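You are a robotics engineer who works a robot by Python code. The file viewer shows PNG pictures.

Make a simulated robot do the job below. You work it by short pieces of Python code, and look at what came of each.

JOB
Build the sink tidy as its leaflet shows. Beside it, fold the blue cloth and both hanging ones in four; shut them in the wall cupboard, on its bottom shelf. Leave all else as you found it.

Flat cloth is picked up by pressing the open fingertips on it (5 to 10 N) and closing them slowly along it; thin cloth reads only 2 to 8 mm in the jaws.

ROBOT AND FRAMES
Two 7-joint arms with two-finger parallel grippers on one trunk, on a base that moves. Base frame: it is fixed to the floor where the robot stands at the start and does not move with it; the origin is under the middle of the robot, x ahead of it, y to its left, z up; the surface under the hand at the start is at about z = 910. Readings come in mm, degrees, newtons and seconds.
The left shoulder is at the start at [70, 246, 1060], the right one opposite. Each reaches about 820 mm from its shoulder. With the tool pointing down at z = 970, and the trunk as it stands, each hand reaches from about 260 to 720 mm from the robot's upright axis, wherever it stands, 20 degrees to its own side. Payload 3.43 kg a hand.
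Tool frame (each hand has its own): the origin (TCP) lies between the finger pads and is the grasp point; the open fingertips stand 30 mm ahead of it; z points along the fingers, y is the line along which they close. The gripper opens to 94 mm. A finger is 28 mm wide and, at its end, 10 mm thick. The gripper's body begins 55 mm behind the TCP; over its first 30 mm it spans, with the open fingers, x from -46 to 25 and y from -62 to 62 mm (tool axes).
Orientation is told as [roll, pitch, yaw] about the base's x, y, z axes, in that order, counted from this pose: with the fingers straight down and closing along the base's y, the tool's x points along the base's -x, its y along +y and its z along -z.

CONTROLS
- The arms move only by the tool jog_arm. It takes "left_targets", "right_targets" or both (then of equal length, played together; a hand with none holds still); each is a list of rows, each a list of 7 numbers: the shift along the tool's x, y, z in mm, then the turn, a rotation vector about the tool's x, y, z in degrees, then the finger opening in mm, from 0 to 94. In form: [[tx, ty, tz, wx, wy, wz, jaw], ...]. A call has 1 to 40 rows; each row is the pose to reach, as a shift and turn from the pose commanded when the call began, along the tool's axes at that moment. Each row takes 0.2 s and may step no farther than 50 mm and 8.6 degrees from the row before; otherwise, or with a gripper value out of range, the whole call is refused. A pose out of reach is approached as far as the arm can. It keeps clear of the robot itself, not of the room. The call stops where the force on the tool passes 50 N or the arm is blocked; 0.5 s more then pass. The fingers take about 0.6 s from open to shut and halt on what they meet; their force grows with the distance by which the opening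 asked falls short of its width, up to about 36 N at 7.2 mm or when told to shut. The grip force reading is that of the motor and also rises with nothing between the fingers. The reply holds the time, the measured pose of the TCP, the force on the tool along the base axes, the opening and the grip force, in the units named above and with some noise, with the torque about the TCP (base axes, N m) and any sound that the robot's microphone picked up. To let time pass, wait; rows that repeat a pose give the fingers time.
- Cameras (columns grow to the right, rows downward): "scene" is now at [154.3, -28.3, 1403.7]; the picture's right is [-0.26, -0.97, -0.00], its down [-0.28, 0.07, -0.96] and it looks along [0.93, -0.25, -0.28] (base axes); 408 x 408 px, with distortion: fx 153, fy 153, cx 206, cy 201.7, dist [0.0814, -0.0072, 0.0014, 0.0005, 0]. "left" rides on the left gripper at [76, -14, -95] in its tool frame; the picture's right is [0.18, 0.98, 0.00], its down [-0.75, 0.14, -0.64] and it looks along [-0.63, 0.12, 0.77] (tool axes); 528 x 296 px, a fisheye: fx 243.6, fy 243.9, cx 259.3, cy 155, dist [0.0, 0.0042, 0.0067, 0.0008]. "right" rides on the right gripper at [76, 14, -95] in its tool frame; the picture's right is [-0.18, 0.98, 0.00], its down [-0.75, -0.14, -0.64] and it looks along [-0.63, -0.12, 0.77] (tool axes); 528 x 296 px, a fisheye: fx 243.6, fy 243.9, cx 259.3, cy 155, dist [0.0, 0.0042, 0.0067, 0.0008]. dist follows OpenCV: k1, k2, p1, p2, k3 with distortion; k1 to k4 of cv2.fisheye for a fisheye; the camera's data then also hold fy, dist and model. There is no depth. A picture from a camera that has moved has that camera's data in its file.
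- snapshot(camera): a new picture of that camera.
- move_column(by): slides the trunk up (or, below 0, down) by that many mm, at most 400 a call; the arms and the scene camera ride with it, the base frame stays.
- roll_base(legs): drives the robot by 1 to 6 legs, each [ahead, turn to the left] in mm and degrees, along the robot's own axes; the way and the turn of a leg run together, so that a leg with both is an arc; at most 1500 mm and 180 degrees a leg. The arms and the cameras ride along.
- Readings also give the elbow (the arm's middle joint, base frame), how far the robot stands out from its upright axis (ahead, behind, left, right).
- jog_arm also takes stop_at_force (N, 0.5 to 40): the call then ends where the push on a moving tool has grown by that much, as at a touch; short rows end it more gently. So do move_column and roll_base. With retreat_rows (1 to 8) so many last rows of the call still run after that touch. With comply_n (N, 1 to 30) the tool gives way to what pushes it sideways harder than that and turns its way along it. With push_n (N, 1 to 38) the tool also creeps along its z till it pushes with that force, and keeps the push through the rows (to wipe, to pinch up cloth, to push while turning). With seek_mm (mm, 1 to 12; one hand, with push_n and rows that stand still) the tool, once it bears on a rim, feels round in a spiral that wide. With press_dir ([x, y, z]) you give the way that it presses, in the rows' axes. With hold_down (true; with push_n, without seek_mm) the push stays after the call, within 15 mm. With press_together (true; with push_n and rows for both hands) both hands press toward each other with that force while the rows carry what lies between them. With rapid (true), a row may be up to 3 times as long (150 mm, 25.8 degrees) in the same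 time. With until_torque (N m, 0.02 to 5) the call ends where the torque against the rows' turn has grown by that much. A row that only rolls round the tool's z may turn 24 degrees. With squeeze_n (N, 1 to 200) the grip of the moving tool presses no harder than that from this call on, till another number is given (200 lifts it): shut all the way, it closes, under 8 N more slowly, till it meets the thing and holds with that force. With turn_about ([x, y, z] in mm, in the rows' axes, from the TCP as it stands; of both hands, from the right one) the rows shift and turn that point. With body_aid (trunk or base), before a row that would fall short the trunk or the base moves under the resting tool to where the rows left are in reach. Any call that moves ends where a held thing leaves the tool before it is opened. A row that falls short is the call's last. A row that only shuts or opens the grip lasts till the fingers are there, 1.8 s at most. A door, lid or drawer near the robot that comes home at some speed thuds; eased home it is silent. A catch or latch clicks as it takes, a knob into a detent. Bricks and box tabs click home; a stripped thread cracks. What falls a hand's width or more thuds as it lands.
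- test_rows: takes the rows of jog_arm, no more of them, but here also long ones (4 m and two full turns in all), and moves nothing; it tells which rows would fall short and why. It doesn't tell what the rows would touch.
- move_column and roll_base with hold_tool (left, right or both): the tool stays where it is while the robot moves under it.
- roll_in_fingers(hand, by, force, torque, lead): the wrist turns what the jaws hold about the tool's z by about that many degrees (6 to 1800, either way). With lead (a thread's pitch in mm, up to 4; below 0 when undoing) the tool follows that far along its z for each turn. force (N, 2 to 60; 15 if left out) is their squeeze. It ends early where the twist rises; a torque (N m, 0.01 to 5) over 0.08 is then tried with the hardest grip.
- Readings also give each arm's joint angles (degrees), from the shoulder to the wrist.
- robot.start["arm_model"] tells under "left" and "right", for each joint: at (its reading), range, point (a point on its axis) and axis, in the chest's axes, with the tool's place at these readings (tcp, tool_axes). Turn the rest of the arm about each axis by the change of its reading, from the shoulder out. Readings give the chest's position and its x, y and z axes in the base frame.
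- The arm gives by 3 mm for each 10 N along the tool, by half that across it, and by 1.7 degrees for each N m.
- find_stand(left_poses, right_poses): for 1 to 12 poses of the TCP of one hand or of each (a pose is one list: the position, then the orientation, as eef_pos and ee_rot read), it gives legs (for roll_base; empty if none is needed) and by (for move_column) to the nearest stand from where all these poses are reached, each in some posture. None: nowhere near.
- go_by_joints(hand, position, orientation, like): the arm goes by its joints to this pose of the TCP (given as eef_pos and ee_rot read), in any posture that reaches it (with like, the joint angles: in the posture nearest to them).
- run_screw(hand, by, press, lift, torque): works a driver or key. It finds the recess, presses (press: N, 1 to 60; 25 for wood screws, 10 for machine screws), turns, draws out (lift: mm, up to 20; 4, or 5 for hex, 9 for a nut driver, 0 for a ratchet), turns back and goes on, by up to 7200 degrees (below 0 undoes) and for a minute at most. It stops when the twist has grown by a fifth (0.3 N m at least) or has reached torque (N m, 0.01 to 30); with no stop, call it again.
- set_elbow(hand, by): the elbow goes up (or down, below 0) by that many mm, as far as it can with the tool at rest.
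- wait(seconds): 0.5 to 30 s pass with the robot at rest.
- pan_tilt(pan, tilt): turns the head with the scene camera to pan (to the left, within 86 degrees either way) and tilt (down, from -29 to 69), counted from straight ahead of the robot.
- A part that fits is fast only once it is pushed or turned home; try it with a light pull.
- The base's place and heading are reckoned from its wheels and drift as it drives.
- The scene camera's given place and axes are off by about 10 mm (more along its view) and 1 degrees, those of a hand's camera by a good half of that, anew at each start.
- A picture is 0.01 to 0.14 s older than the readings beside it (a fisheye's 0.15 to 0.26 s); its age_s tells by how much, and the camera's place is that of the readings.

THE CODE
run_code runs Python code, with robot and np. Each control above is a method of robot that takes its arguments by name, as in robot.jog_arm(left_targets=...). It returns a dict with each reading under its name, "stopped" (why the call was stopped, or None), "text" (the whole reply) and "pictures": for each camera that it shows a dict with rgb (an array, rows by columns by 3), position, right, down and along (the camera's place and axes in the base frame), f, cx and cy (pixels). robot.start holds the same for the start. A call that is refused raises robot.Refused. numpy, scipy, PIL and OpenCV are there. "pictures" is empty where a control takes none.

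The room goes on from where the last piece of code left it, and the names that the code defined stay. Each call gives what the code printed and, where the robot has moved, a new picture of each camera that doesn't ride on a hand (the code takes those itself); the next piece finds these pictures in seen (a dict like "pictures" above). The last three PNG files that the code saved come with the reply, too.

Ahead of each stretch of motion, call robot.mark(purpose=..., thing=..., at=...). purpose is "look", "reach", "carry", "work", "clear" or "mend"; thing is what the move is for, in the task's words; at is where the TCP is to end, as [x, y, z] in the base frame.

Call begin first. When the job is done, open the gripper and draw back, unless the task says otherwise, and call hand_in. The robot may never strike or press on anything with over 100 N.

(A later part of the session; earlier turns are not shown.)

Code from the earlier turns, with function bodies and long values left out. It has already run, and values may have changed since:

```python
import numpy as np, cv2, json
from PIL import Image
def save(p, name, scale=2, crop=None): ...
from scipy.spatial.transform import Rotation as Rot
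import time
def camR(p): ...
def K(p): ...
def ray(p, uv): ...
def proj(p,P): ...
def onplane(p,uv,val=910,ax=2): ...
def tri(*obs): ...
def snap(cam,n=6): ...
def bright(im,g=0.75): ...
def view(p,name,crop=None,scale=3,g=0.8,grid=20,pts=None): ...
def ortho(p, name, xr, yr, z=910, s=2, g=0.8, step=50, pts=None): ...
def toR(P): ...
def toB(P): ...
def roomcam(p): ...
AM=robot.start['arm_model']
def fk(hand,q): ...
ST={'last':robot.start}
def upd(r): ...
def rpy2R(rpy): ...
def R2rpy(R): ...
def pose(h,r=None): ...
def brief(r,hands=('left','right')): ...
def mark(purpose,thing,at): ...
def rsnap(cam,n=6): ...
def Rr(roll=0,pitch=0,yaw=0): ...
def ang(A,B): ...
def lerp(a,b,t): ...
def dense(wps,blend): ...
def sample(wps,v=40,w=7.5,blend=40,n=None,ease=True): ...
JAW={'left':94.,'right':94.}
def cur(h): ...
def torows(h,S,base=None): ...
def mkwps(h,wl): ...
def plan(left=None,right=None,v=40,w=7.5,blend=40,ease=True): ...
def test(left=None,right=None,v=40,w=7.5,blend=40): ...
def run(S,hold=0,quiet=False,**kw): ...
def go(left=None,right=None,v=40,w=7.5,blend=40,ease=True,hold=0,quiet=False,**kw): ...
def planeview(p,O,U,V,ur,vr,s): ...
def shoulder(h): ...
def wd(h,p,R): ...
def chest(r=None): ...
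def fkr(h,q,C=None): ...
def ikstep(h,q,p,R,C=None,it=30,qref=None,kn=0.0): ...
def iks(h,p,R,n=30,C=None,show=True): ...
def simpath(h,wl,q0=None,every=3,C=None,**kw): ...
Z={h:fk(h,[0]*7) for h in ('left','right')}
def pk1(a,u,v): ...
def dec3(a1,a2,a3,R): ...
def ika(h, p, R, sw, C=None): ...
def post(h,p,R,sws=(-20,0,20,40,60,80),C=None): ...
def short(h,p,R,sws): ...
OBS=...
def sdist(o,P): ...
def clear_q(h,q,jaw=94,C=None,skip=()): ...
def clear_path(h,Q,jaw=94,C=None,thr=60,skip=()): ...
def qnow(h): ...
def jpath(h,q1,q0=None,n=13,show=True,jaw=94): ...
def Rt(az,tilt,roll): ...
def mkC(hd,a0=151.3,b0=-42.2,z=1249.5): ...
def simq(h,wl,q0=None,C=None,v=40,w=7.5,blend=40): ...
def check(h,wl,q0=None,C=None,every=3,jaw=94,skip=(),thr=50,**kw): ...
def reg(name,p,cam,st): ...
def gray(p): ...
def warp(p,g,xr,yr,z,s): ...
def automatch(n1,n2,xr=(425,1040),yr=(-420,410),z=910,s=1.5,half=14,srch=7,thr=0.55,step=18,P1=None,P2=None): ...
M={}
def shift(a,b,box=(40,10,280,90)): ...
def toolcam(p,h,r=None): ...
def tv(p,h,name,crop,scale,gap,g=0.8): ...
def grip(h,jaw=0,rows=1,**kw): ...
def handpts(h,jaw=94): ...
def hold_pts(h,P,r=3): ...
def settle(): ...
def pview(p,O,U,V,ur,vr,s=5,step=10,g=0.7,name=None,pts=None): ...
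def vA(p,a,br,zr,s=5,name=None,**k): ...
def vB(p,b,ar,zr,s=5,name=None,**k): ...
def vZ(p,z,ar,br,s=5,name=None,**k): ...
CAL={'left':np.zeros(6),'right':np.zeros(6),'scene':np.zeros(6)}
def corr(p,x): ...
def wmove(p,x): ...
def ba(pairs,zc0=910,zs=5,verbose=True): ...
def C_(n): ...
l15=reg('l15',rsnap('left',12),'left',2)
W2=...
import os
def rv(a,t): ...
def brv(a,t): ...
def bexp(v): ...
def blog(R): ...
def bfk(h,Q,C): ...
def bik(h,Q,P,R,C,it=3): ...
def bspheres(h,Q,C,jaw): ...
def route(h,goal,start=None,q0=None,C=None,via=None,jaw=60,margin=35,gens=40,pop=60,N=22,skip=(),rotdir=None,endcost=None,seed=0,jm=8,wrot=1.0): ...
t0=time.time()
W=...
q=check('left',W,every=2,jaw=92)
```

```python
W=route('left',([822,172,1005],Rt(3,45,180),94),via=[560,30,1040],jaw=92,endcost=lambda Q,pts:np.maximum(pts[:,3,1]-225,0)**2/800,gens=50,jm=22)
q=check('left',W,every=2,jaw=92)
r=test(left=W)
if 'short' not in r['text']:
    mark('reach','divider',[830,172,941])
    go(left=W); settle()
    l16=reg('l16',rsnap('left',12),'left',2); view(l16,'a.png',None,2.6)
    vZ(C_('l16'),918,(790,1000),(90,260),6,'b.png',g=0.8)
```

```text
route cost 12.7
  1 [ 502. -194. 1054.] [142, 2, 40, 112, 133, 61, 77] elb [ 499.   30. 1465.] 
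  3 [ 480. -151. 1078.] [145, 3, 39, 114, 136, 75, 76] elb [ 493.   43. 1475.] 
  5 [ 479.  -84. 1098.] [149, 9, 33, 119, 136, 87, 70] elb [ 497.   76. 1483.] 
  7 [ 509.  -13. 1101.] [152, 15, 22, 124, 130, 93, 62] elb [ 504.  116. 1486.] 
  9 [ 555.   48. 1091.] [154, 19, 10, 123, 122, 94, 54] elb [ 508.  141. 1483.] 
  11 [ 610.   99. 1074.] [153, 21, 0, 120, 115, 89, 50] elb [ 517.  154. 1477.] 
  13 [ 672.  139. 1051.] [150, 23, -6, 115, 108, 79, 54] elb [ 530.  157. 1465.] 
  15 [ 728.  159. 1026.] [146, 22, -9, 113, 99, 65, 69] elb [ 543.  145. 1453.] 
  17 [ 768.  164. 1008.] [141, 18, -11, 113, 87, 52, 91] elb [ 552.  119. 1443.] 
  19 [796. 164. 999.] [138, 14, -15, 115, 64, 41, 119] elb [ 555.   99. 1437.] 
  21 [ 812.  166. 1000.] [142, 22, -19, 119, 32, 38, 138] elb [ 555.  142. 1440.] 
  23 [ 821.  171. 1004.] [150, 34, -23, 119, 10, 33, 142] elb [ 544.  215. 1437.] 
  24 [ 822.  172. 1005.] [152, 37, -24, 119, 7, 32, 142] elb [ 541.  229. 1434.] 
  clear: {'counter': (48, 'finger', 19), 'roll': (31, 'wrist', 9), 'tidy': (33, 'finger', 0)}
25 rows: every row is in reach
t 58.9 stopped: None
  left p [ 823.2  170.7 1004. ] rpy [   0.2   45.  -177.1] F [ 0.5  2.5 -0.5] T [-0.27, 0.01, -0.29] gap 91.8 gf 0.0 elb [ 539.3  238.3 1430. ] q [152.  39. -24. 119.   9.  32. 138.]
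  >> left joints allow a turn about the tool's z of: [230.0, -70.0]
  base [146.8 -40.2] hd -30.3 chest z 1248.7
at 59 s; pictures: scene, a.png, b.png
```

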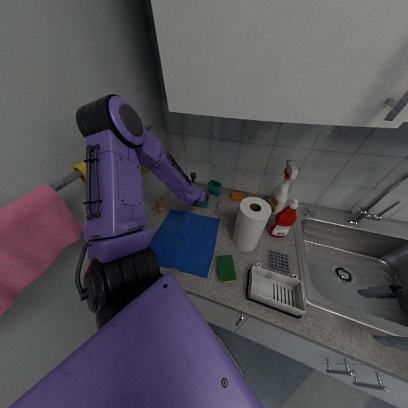

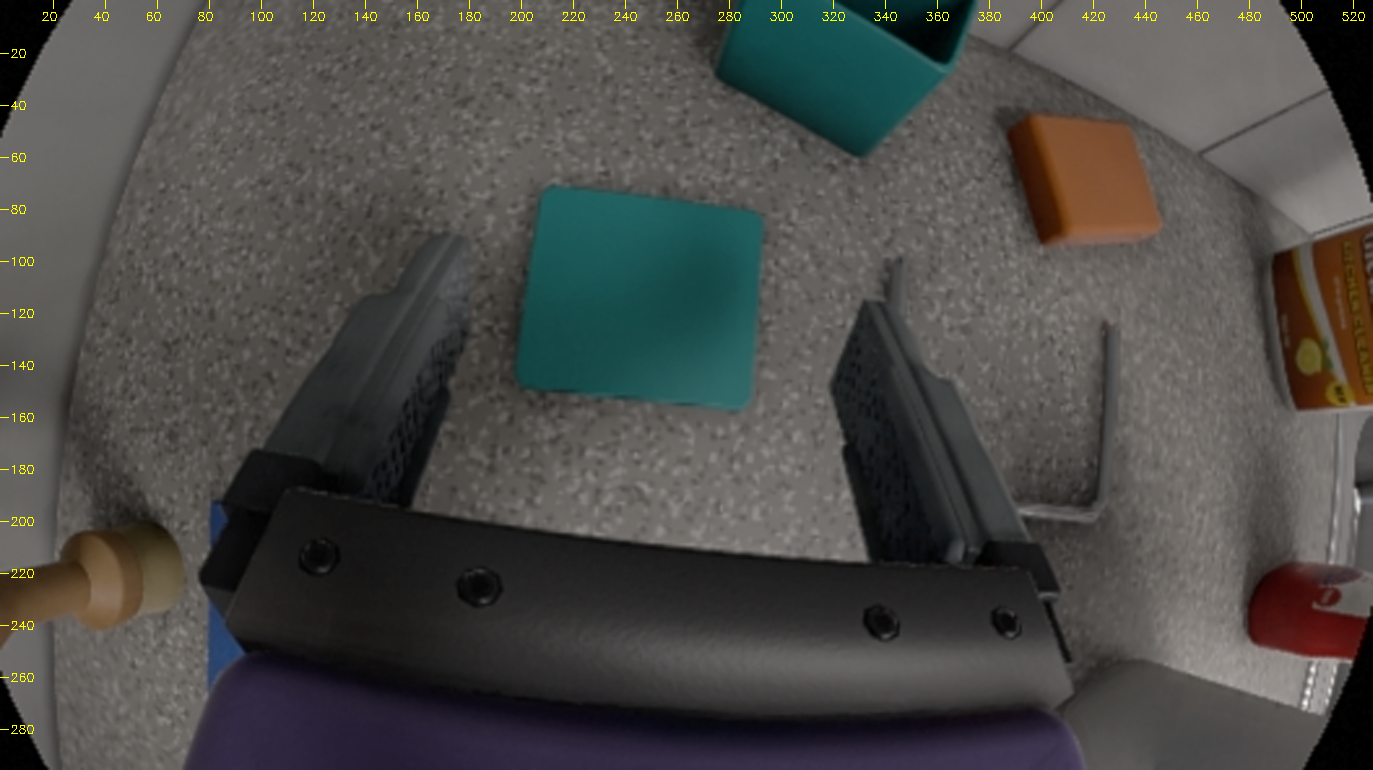

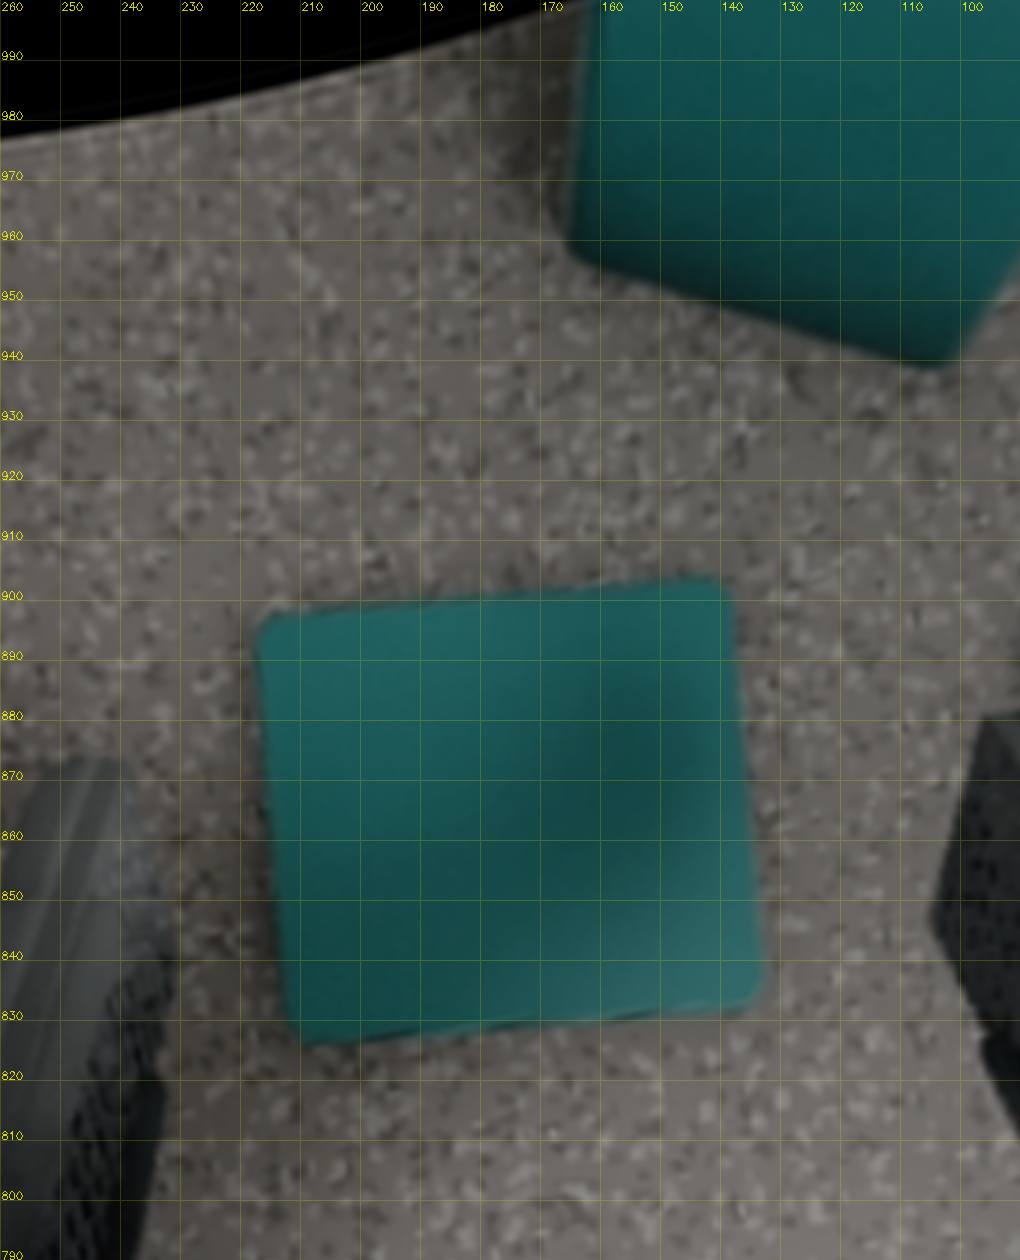

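```python
az=4.8; u=np.array([np.cos(np.radians(az)),np.sin(np.radians(az)),0]); Rg=Rt(az,45,180)
T=np.array([829.4,172.2,0])+u*(11.5-11.3)
q=check('left',[(T+[0,0,941],Rg)],skip=('counter',))
mark('reach','divider',T+[0,0,941])
go(left=[(T+[0,0,948],Rg)],v=25,quiet=True)
r=go(left=[(T+[0,0,936],Rg)],v=3,ease=False,stop_at_force=3)
l17=reg('l17',rsnap('left',6),'left',2); view(l17,'a.png',None,2.6)
```

```text
2 [829. 172. 948.] [140, 45, -16, 113, 5, 38, 138] elb [ 571.  243. 1384.] 
  3 [830. 172. 941.] [138, 45, -15, 112, 4, 39, 138] elb [ 574.  243. 1377.] 
  clear: {'yellow': (36, 'upper', 3)}
t 62.2 stopped: stopped in row 4 (left hand): the force on the tool changed by as much as was asked; the commanded pose now lies on the row's line, as far along as the tool got
  left p [829.3 172.6 941.1] rpy [   0.    45.1 -175.1] F [ 1.   2.  -0.1] T [-0.19, 0.05, -0.22] gap 91.8 gf 0.1 elb [ 574.1  242.3 1378. ] q [138.  45. -16. 112.   4.  39. 138.]
  >> left joints allow a turn about the tool's z of: [360.0, -90.0]
  >> stopped in row 4 (left hand): the force on the tool changed by as much as was asked; the commanded pose now lies on the row's line, as far along as the tool got
  base [146.8 -40.2] hd -30.3 chest z 1248.7
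   left off by [-0.3  0.4  5.1]
at 62 s; pictures: scene, a.png
```

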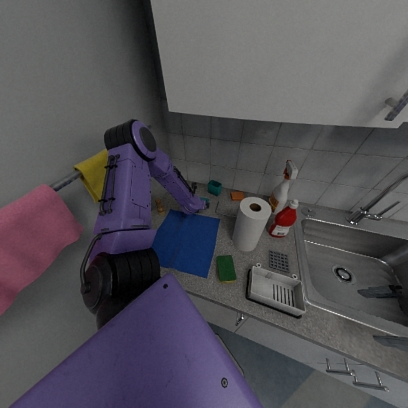

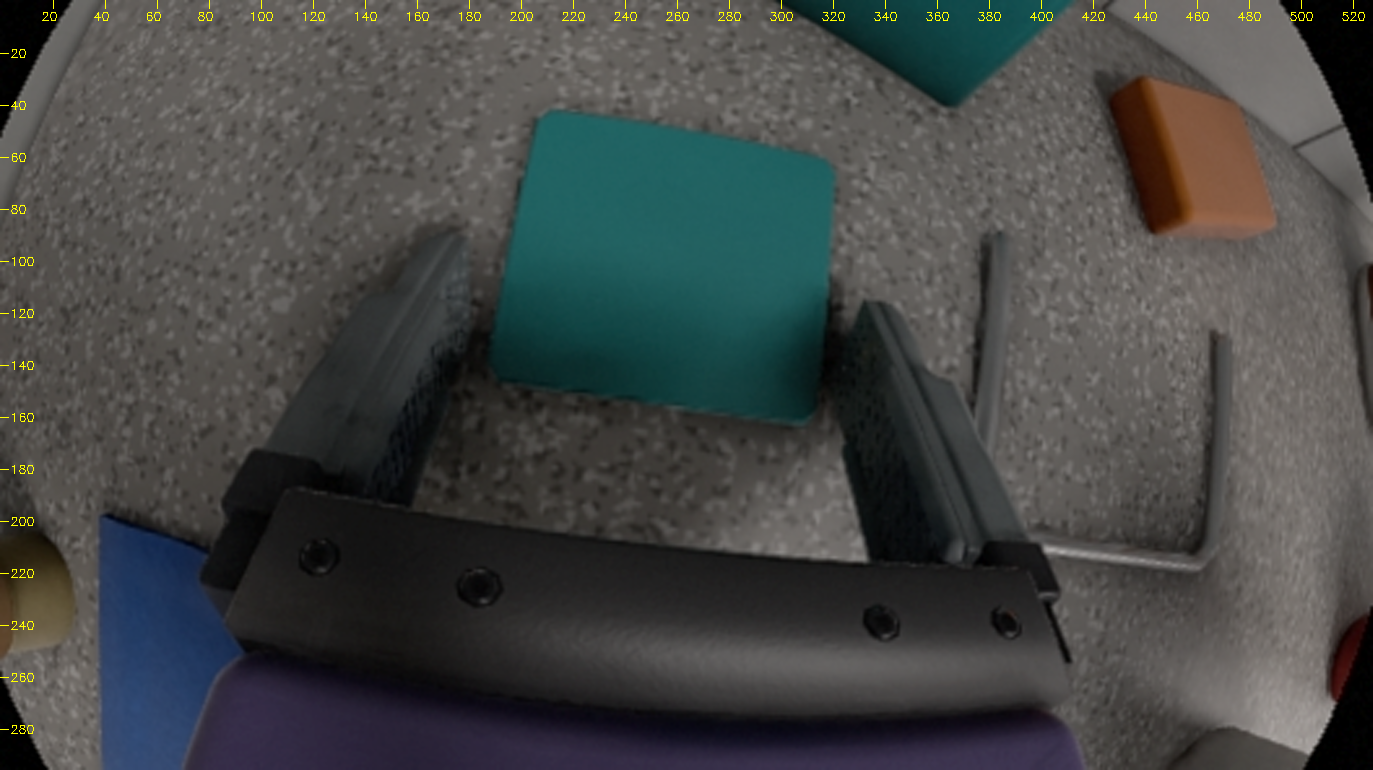

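```python
r=grip('left',0,2); settle()
l18=reg('l18',rsnap('left',10),'left',2); GD=pose('left'); brief(ST['last'],('left',))
M['l16','l18']=m=automatch('l16','l18',xr=(760,1040),yr=(-80,410),half=10,srch=4,step=12,thr=0.7,P1=C_('l16'),P2=C_('l18'))
print(len(m),np.median([x[5] for x in m],0),np.std([x[5] for x in m],0))
M['l11','l16']=m=automatch('l11','l16',xr=(700,1040),yr=(200,410),half=10,srch=4,step=10,thr=0.6,P1=C_('l11'),P2=C_('l16'))
print(len(m),np.median([x[5] for x in m],0),np.std([x[5] for x in m],0))
M['l8','l15']=m=automatch('l8','l15',xr=(425,700),yr=(-420,0),half=10,srch=4,step=10,thr=0.6,P1=C_('l8'),P2=C_('l15'))
print(len(m),np.median([x[5] for x in m],0),np.std([x[5] for x in m],0))
PAIRS=[('l10','l11'),('l11','l12'),('l8','l13'),('l13','r13'),('l8','r13'),('l8','r8'),('l16','l18'),('l11','l16'),('l8','l15')]
x,PP=ba(PAIRS,zs=0.4)
CAL['left']=x[:6]; CAL['right']=x[6:12]
a=vZ(C_('l18'),917.5,(815,915),(120,230),6.5); b=vZ(C_('l16'),917.5,(815,915),(120,230),6.5)
Image.fromarray(np.hstack([a,b])).save('a.png')
vZ(C_('l15'),972,(450,585),(-310,-115),7,'b.png',g=1.0)
```

```text
t 63.3 stopped: None
  left p [829.6 172.  941.1] rpy [   0.    45.1 -175.5] F [1.3 2.1 0.5] T [-0.24, 0.14, -0.23] gap 80.8 gf 36.3 elb [ 574.   243.2 1378. ] q [138.  46. -15. 112.   4.  39. 138.]
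  >> left joints allow a turn about the tool's z of: [360.0, -90.0]
  base [146.8 -40.2] hd -30.3 chest z 1248.8
t 63.8 stopped: None
  left p [829.6 172.1 941.1] rpy [   0.    45.1 -175.5] F [0.8 1.7 0.6] T [-0.19, 0.11, -0.19] gap 80.8 gf 36.0 elb [ 574.   243.2 1378. ] q [138.  46. -16. 112.   4.  39. 138.]
  base [146.8 -40.1] hd -30.3 chest z 1248.8
193 [-0.1 -0.2  0. ] [0.3 0.9 0. ]
numpy/_core/fromnumeric.py:3860: RuntimeWarning: Mean of empty slice.
  return _methods._mean(a, axis=axis, dtype=dtype,
numpy/_core/_methods.py:144: RuntimeWarning: invalid value encountered in scalar divide
  ret = ret.dtype.type(ret / rcount)
numpy/_core/_methods.py:222: RuntimeWarning: Degrees of freedom <= 0 for slice
  ret = _var(a, axis=axis, dtype=dtype, out=out, ddof=ddof,
numpy/_core/_methods.py:180: RuntimeWarning: invalid value encountered in divide
  arrmean = um.true_divide(arrmean, div, out=arrmean,
numpy/_core/_methods.py:214: RuntimeWarning: invalid value encountered in scalar divide
  ret = ret.dtype.type(ret / rcount)
0 nan nan
19 [-0.1  1.3  0. ] [0.4 0.9 0. ]
left [2.28, -0.92, -1.59, -0.48, 0.17, 0.19] +- [0.47, 0.56, 0.68, 0.13, 0.15, 0.14]
right [1.06, 5.58, 2.09, 0.3, 0.24, 0.14] +- [0.52, 0.57, 0.73, 0.13, 0.17, 0.14]
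zc 909.92 +- 0.36 finger [0.19, -0.15]
  l10 [-1.24, -0.41, 0.06, -0.07, -0.16, 0.82]
  l11 [0.06, 0.06, -0.06, -0.0, 0.01, -0.0]
  l12 [-0.12, -0.21, 0.37, 0.03, 0.02, -0.04]
  l13 [0.21, -0.13, 0.0, -0.02, -0.0, 0.01]
  l15 [0.2, -0.11, -0.01, -0.04, -0.02, 0.01]
  l16 [0.2, 0.14, -0.31, -0.01, 0.01, -0.01]
  l18 [-0.2, -0.14, 0.56, 0.03, -0.03, 0.01]
  l8 [-0.02, 0.1, -0.36, 0.01, 0.03, 0.02]
  r13 [-0.6, -0.17, 0.15, -0.0, 0.0, 0.02]
  r8 [0.02, 0.37, 0.15, 0.03, 0.02, 0.02]
median res [0.05, 0.08, 0.07, 0.05, 0.09, 0.1, 0.04, 0.11, 1.02, 0.2]
at 64 s; pictures: scene, a.png, b.png
```

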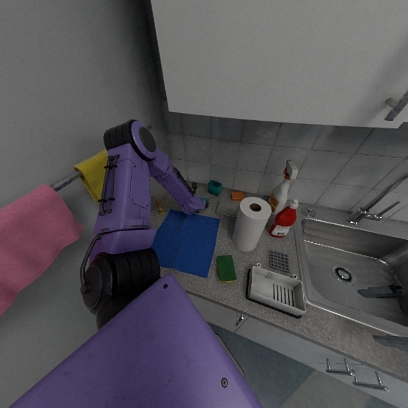

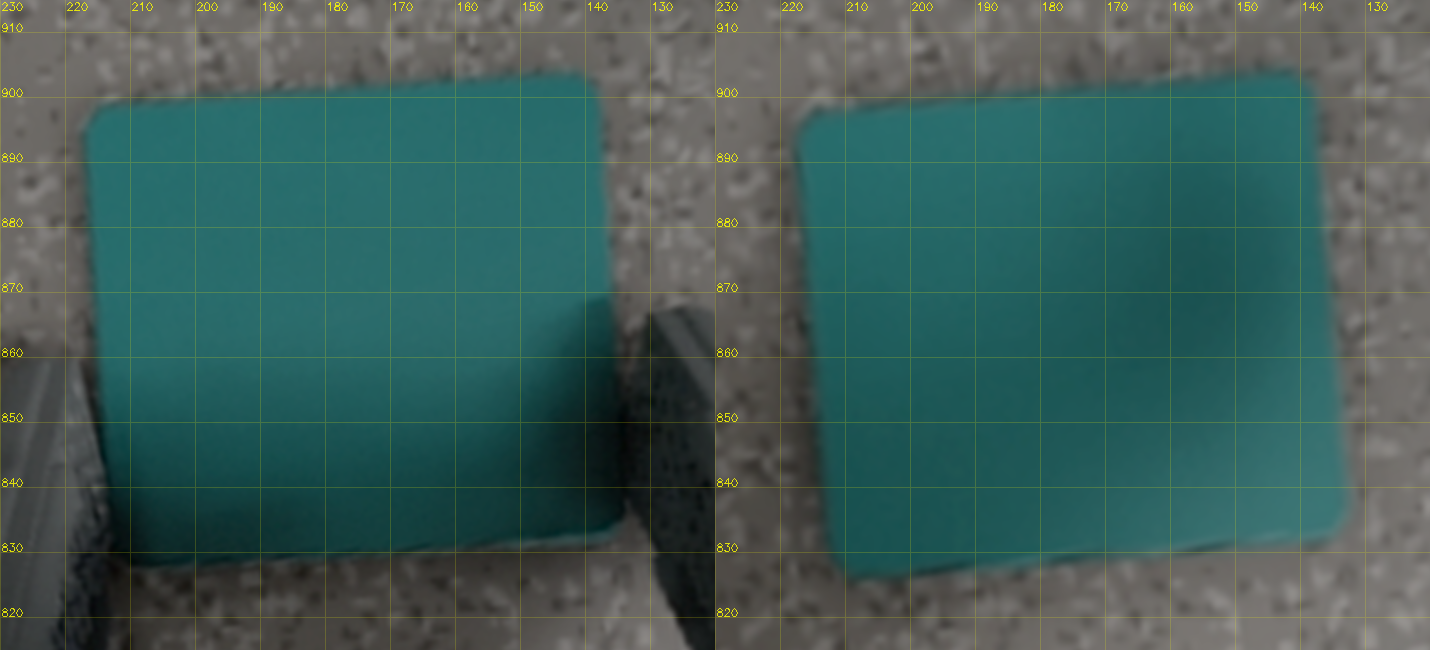

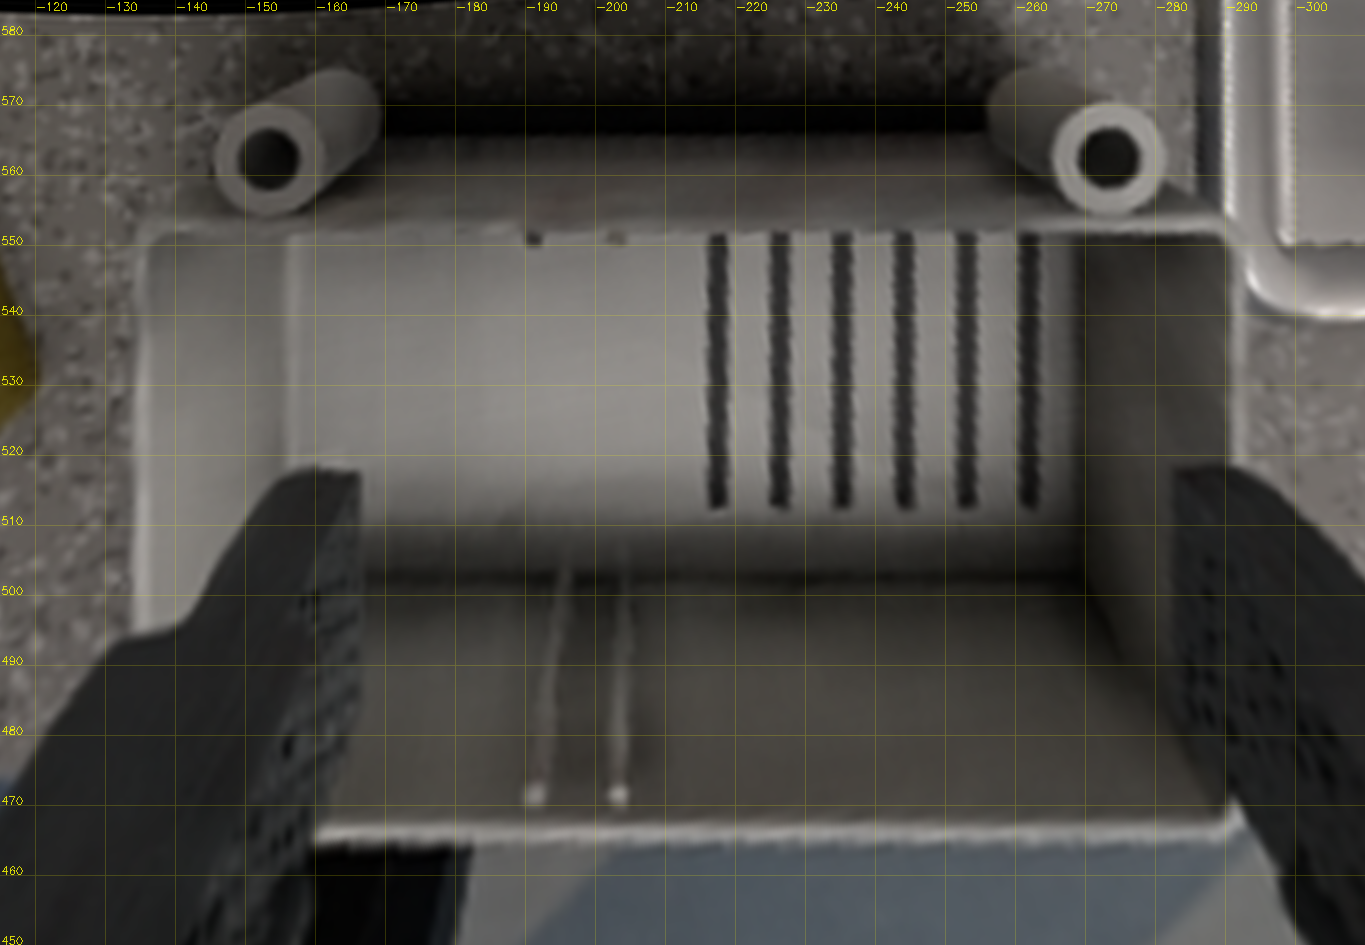

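```python
def frame(x,y): 
    x=np.array(x,float); x/=np.linalg.norm(x); y=np.array(y,float); y-=x*(x@y); y/=np.linalg.norm(y); return np.stack([x,y,np.cross(x,y)],1)
def dirz(az): return np.array([np.cos(np.radians(az)),np.sin(np.radians(az)),0])
def carry_to(G,O0,F0,O1,F1):
    Rm=F1@F0.T; return np.array(O1,float)+Rm@(G[0]-np.array(O0,float)), Rm@G[1]
_sd=sdist
def sdist(o,P):
    if o[0]=='sph': return (np.linalg.norm(P[:,None]-o[1],axis=2)-o[2]).min(1)
    return _sd(o,P)
def other(h,q=None,jaw=None):
    X,r,_,_=bspheres(h,(qnow(h) if q is None else np.array(q,float))[None],chest(),JAW[h] if jaw is None else jaw); OBS['otherarm']=('sph',X[0],r)
DO=np.array([902.4,177.7,913.2]); DF=frame(dirz(4.4),[0,0,1])
def divpose(z,da=0,db=0): return carry_to(GD,DO,DF,[509.7+da,-197.1+db,z],frame([0,0,-1],dirz(-89.9)))
hold_pts('left',[DO+DF@np.array([x,0,w]) for x in (-2,-35,-68) for w in (-38,0,38)],3)
OBS['cup']=('box',[938,90,900],[1010,170,985]); OBS['osponge']=('box',[925,-70,900],[1015,20,940])
other('right')
P,R=divpose(980); print(P,R2rpy(R))
W0=[(GD[0]+[-3,0,22],GD[1])]
q=check('left',W0,skip=('counter',),jaw=81)
W=route('left',divpose(990),q0=q,via=[560,30,1060],jaw=81,gens=50,jm=12)
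W=W0+W+[divpose(980)]
q=check('left',W,every=2,jaw=81,blend=15)
check('left',[divpose(932)],q0=q,jaw=81,skip=('tidy','counter'))
test(left=W,blend=15)
```

```text
[ 509.8 -225.  1053. ] [ -0.1 -44.9  90.2]
  0 [827. 172. 963.] [144, 43, -18, 115, 6, 38, 138] elb [ 564.  242. 1397.] 
  clear: {'yellow': (46, 'upper', 0), 'cup': (35, 'held', 0)}
route cost 11.7
  1 [802. 159. 977.] [141, 34, -16, 122, 11, 50, 136] elb [ 567.  197. 1415.] 
  3 [ 750.  132. 1000.] [137, 18, -8, 130, 26, 70, 130] elb [ 562.  111. 1430.] 
  5 [ 684.   94. 1014.] [134, 5, 6, 134, 45, 85, 123] elb [ 545.   40. 1426.] 
  7 [ 621.   48. 1022.] [133, -3, 19, 134, 60, 95, 113] elb [ 524.    1. 1423.] 
  9 [ 571.   -8. 1037.] [135, -5, 32, 130, 73, 100, 95] elb [ 505.   -9. 1434.] 
  11 [ 546.  -57. 1058.] [138, -4, 40, 125, 82, 102, 75] elb [ 498.   -1. 1446.] 
  13 [ 534.  -96. 1077.] [138, -2, 45, 118, 88, 104, 55] elb [ 499.    5. 1450.] 
  15 [ 529. -129. 1091.] [137, -2, 47, 110, 93, 108, 36] elb [ 503.    5. 1447.] 
  17 [ 525. -157. 1100.] [135, -3, 48, 102, 96, 112, 18] elb [ 507.   -4. 1437.] 
  19 [ 522. -182. 1100.] [131, -5, 48, 94, 98, 116, -1] elb [ 509.  -19. 1422.] 
  21 [ 518. -202. 1090.] [127, -9, 47, 86, 99, 120, -18] elb [ 509.  -39. 1402.] 
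  23 [ 512. -218. 1072.] [122, -13, 46, 79, 99, 124, -35] elb [ 505.  -60. 1378.] 
  25 [ 510. -225. 1053.] [119, -15, 45, 76, 98, 124, -41] elb [ 504.  -72. 1361.] 
  clear: {'counter': (22, 'held', 0), 'yellow': (49, 'upper', 0), 'roll': (34, 'cam', 7), 'gsponge': (35, 'finger', 8), 'tidy': (4, 'held', 25), 'cup': (36, 'held', 0), 'otherarm': (45, 'wrist', 25)}
  1 [ 510. -225. 1005.] [112, -17, 43, 73, 97, 120, -37] elb [ 509.  -82. 1329.] 
  clear: {'otherarm': (22, 'wrist', 1)}
26 rows: every row is in reach
at 64 s; pictures: scene
```

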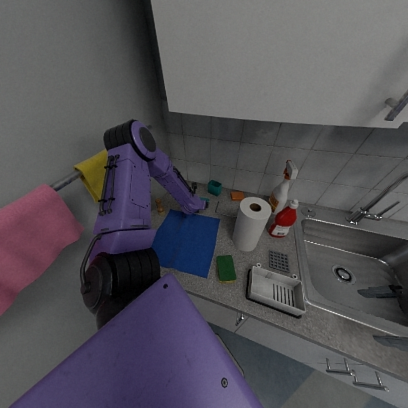

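```python
mark('carry','divider',divpose(934)[0])
go(left=W,blend=15); settle()
l19=reg('l19',rsnap('left',10),'left',2); r19=reg('r19',rsnap('right',8),'right',2); s19=reg('s19',rsnap('scene',8),'scene',2)
brief(ST['last'],('left',))
G=pose('left'); Rm=G[1]@GD[1].T
def inh(X): return G[0]+Rm@(np.array(X)-GD[0])
pl=[inh(DO+DF@np.array([x,y,w])) for x in (0,-71.5) for w in (-40.5,40.5) for y in (3,)]
sl=[(a,b,970) for a in (470,549.5) for b in (-191.2,-203.1)]
view(C_('l19'),'a.png',(120,0,400,200),5,pts=pl+sl,grid=10)
view(s19,'c.png',(235,235,325,325),10,grid=10)
print(np.array(pl))
```

```text
t 69.5 stopped: None
  left p [ 511.3 -226.5 1053. ] rpy [  0.3 -45.   89.9] F [-0.3 -0.5  0.4] T [-0.02, -0.03, -0.03] gap 80.8 gf 36.0 elb [ 506.4  -70.8 1358. ] q [118. -15.  46.  75.  97. 125. -42.]
  >> left joints allow a turn about the tool's z of: [130.0, -180.0]
  base [146.8 -40.1] hd -30.3 chest z 1248.3
t 70.0 stopped: None
  left p [ 511.2 -226.5 1052.8] rpy [  0.3 -44.9  90. ] F [-0.1 -0.2  0.3] T [-0.04, -0.02, 0.0] gap 80.8 gf 35.4 elb [ 506.4  -70.8 1358. ] q [118. -15.  46.  75.  97. 125. -42.]
  base [146.8 -40.1] hd -30.3 chest z 1248.3
[[ 551.2 -201.4  979.6]
 [ 470.2 -201.7  980. ]
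 [ 551.6 -201.4 1051.1]
 [ 470.6 -201.7 1051.5]]
at 70 s; pictures: scene, a.png, c.png
```

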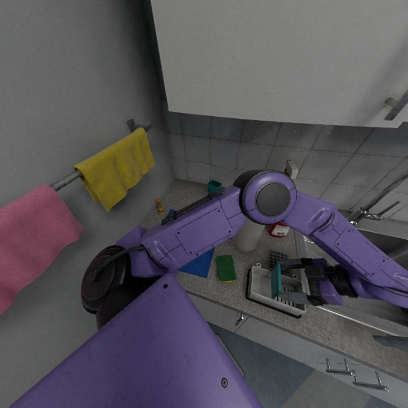

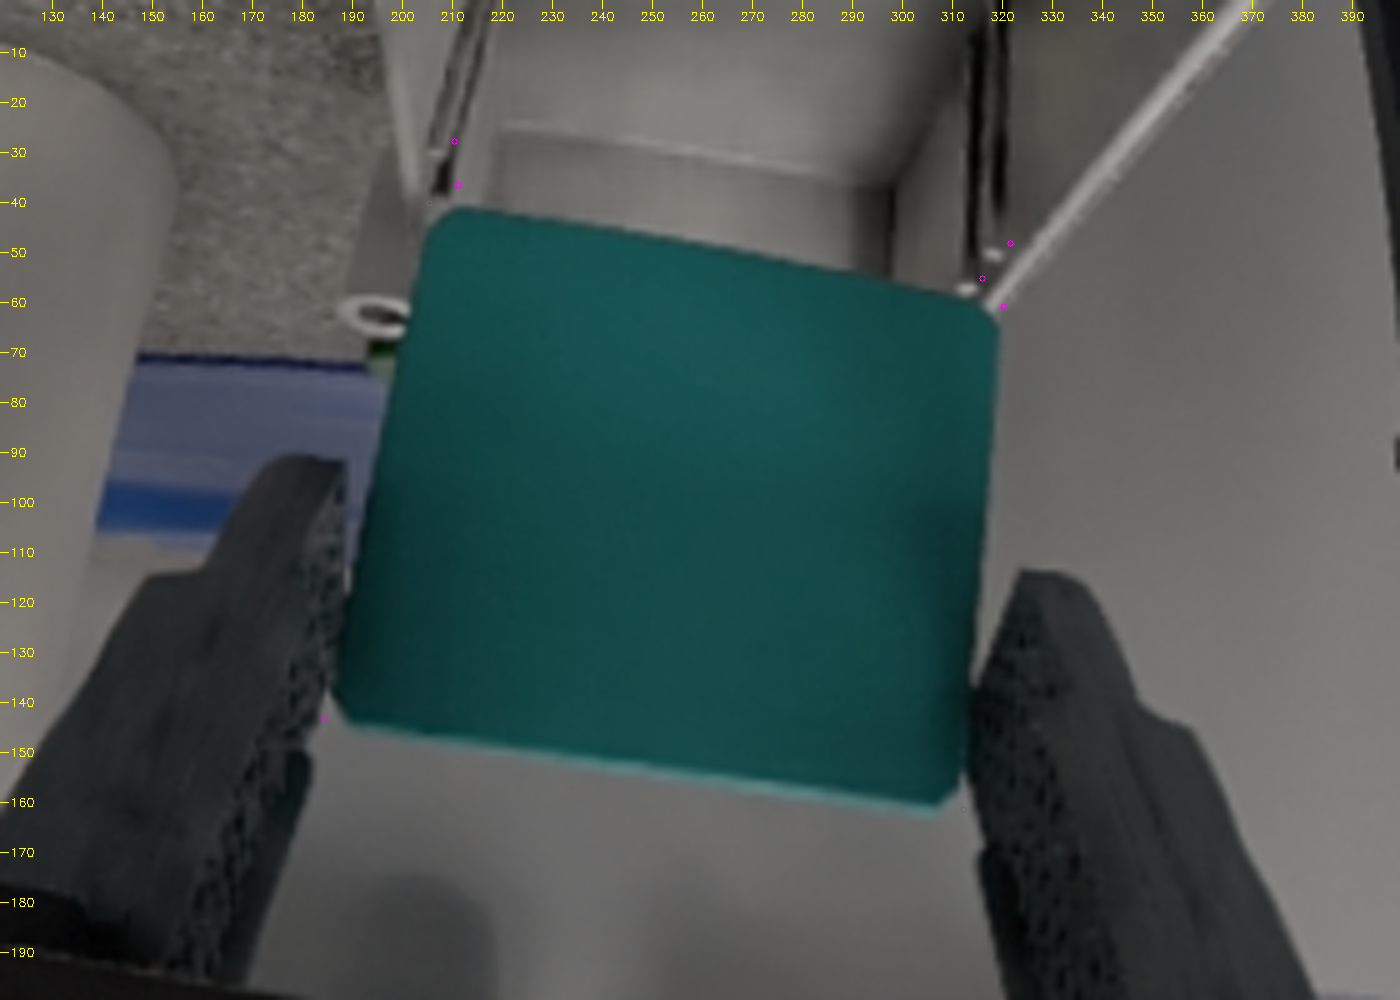

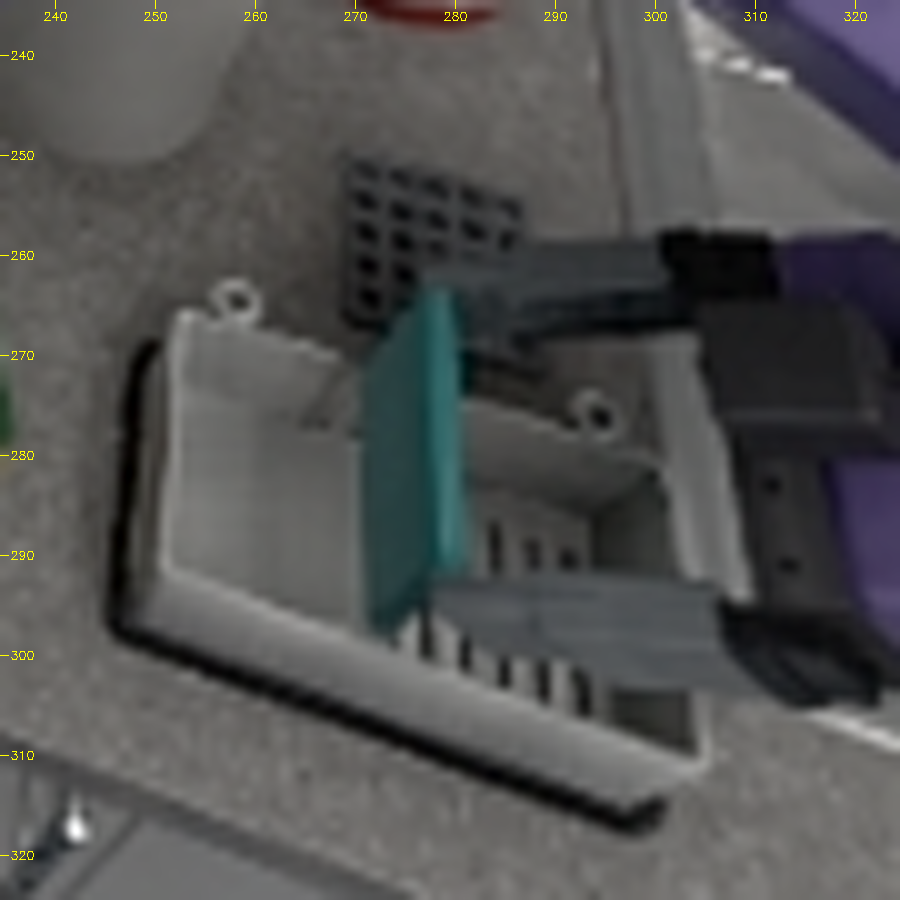

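```python
A,B=C_('l15'),C_('l19')
print(tri((A,(209,144)),(B,(313,57.3))))
print(tri((A,(223.3,146.3)),(B,(318.3,50.5))))
print(tri((A,(235.5,54)),(B,(206.7,30.3))))
print(tri((A,(164,30)),(B,(196.5,62.7))))
print(onplane(A,[(209,144),(223.3,146.3),(217.7,51.3),(235.5,54)],970))
print(onplane(B,[(313,57.3),(318.3,50.5),(206.7,30.3)],970))
view(l15,'a.png',(140,10,250,160),8,grid=10,g=1)
a=vZ(B,973,(450,585),(-260,-130),6,g=0.8); b=vZ(A,973,(450,585),(-260,-130),6,g=1)
Image.fromarray(np.hstack([a,b])).save('b.png')
for n in ('l15','l8'):
    M[n,'l19']=m=automatch(n,'l19',xr=(425,700),yr=(-320,0),half=9,srch=5,step=7,thr=0.55,P1=C_(n),P2=B)
    print(len(m),np.median([x[5] for x in m],0),np.std([x[5] for x in m],0),np.mean([x[4] for x in m],0))
```

```text
(array([ 472.4, -191.4,  972.6]), [[0.0, -0.0], [0.0, 0.1]])
(array([ 472.6, -203.6,  973.1]), [[0.0, -0.1], [0.1, 0.1]])
(array([ 551.3, -203.3,  972.7]), [[0.2, -0.4], [0.4, 0.2]])
(array([ 563.2, -154.6,  976. ]), [[-0.1, 0.2], [-0.1, -0.1]])
[[ 470.2 -191.1  970. ]
 [ 469.9 -203.4  970. ]
 [ 550.4 -191.   970. ]
 [ 550.2 -203.1  970. ]]
[[ 470.9 -187.   970. ]
 [ 470.9 -198.7  970. ]
 [ 552.4 -199.3  970. ]]
0 nan nan nan
17 [1.8 4.2 0. ] [1.3 1.1 0. ] [ 610.6 -139.6  910. ]
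at 70 s; pictures: a.png, b.png
```

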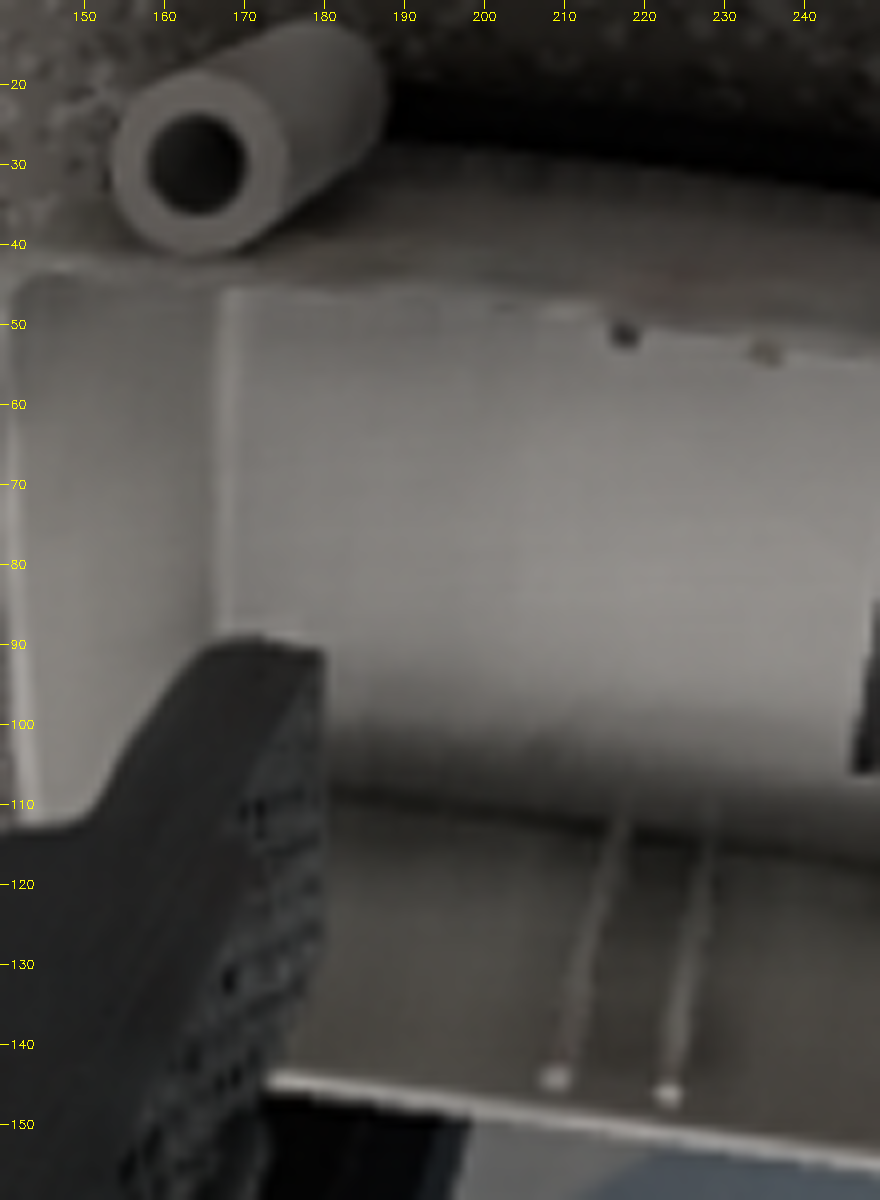

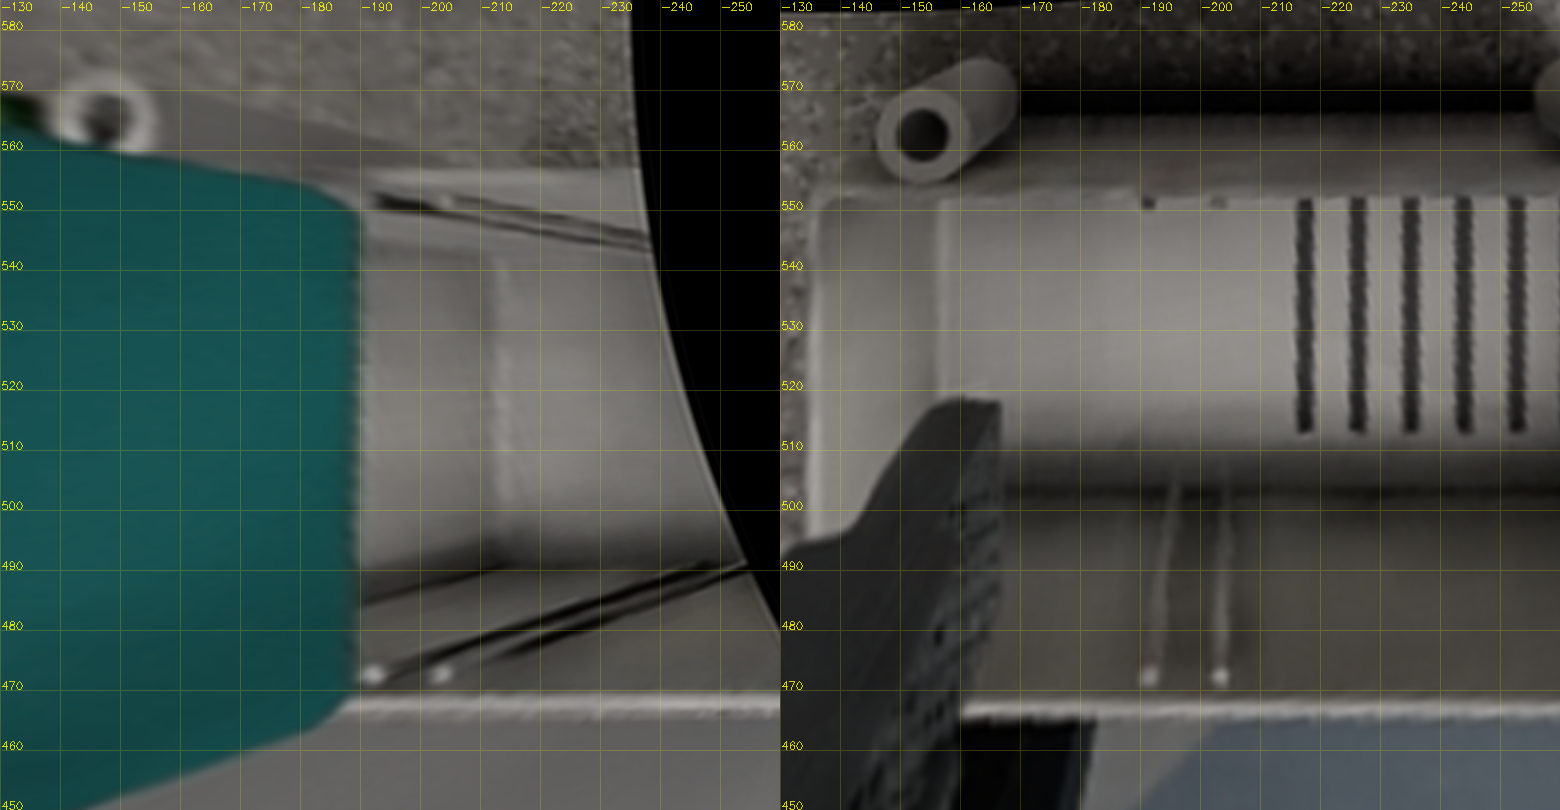

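```python
P,R=pose('left'); R=divpose(980)[1]
mark('work','divider',P+[1.3,1.2,-42])
r=go(left=[(P+[1.3,1.2,-2],R),(P+[1.3,1.2,-42],R)],v=5,blend=1,ease=False,stop_at_force=3.5)
settle(); l20=reg('l20',rsnap('left',8),'left',2); view(l20,'a.png',None,2.6)
```

```text
t 71.4 stopped: stopped in row 5 (left hand): the force on the tool changed by as much as was asked; the commanded pose now lies on the row's line, as far along as the tool got
  left p [ 513.2 -225.6 1042.3] rpy [ -0.1 -45.2  90.2] F [-0.7  0.3  2.7] T [-0.02, 0.05, -0.06] gap 80.8 gf 36.5 elb [ 507.9  -73.6 1351. ] q [116. -15.  45.  74.  96. 125. -41.]
  >> left joints allow a turn about the tool's z of: [130.0, -170.0]
  >> stopped in row 5 (left hand): the force on the tool changed by as much as was asked; the commanded pose now lies on the row's line, as far along as the tool got
  base [146.8 -40.2] hd -30.3 chest z 1248.2
   left off by [ 0.7 -0.3 31.5]
at 72 s; pictures: scene, a.png
```

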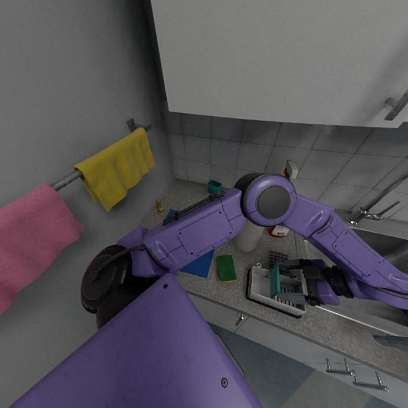

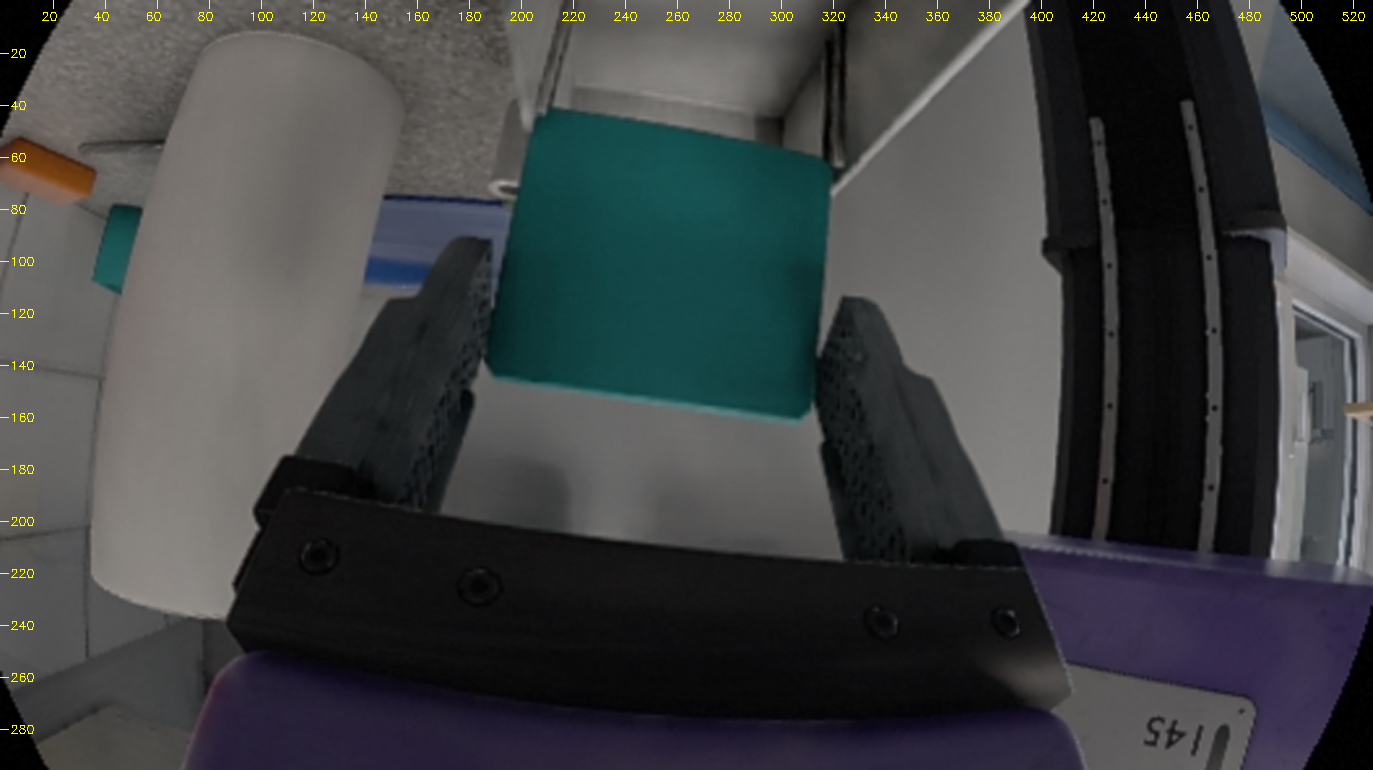

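```python
brief(ST['last'],('left',))
l20=reg('l20',rsnap('left',20),'left',2); r20=reg('r20',rsnap('right',8),'right',2); s20=reg('s20',rsnap('scene',12),'scene',2)
G=pose('left'); Rm=G[1]@GD[1].T
pl=[inh(DO+DF@np.array([x,y,w])) for x in (0,) for w in (-40.5,40.5) for y in (3,)]; print(np.array(pl))
sl=[(a,b,972.8) for a in (472.5,551.3) for b in (-191.3,-203.4)]
view(C_('l20'),'a.png',(185,5,245,85),12,pts=pl+sl,grid=10)
view(C_('l20'),'b.png',(290,15,350,95),12,pts=pl+sl,grid=10)
view(s20,'c.png',(240,245,310,320),12,grid=10)
```

```text
t 72.0 stopped: None
  left p [ 513.  -225.6 1042.5] rpy [ -0.1 -45.2  90.3] F [-0.6 -0.1  2.3] T [0.01, 0.01, -0.07] gap 80.8 gf 35.9 elb [ 507.9  -73.6 1351. ] q [116. -15.  45.  74.  96. 124. -41.]
  base [146.8 -40.1] hd -30.3 chest z 1248.3
[[ 553.3 -200.1  969.6]
 [ 472.3 -200.5  969.6]]
at 72 s; pictures: a.png, b.png, c.png
```

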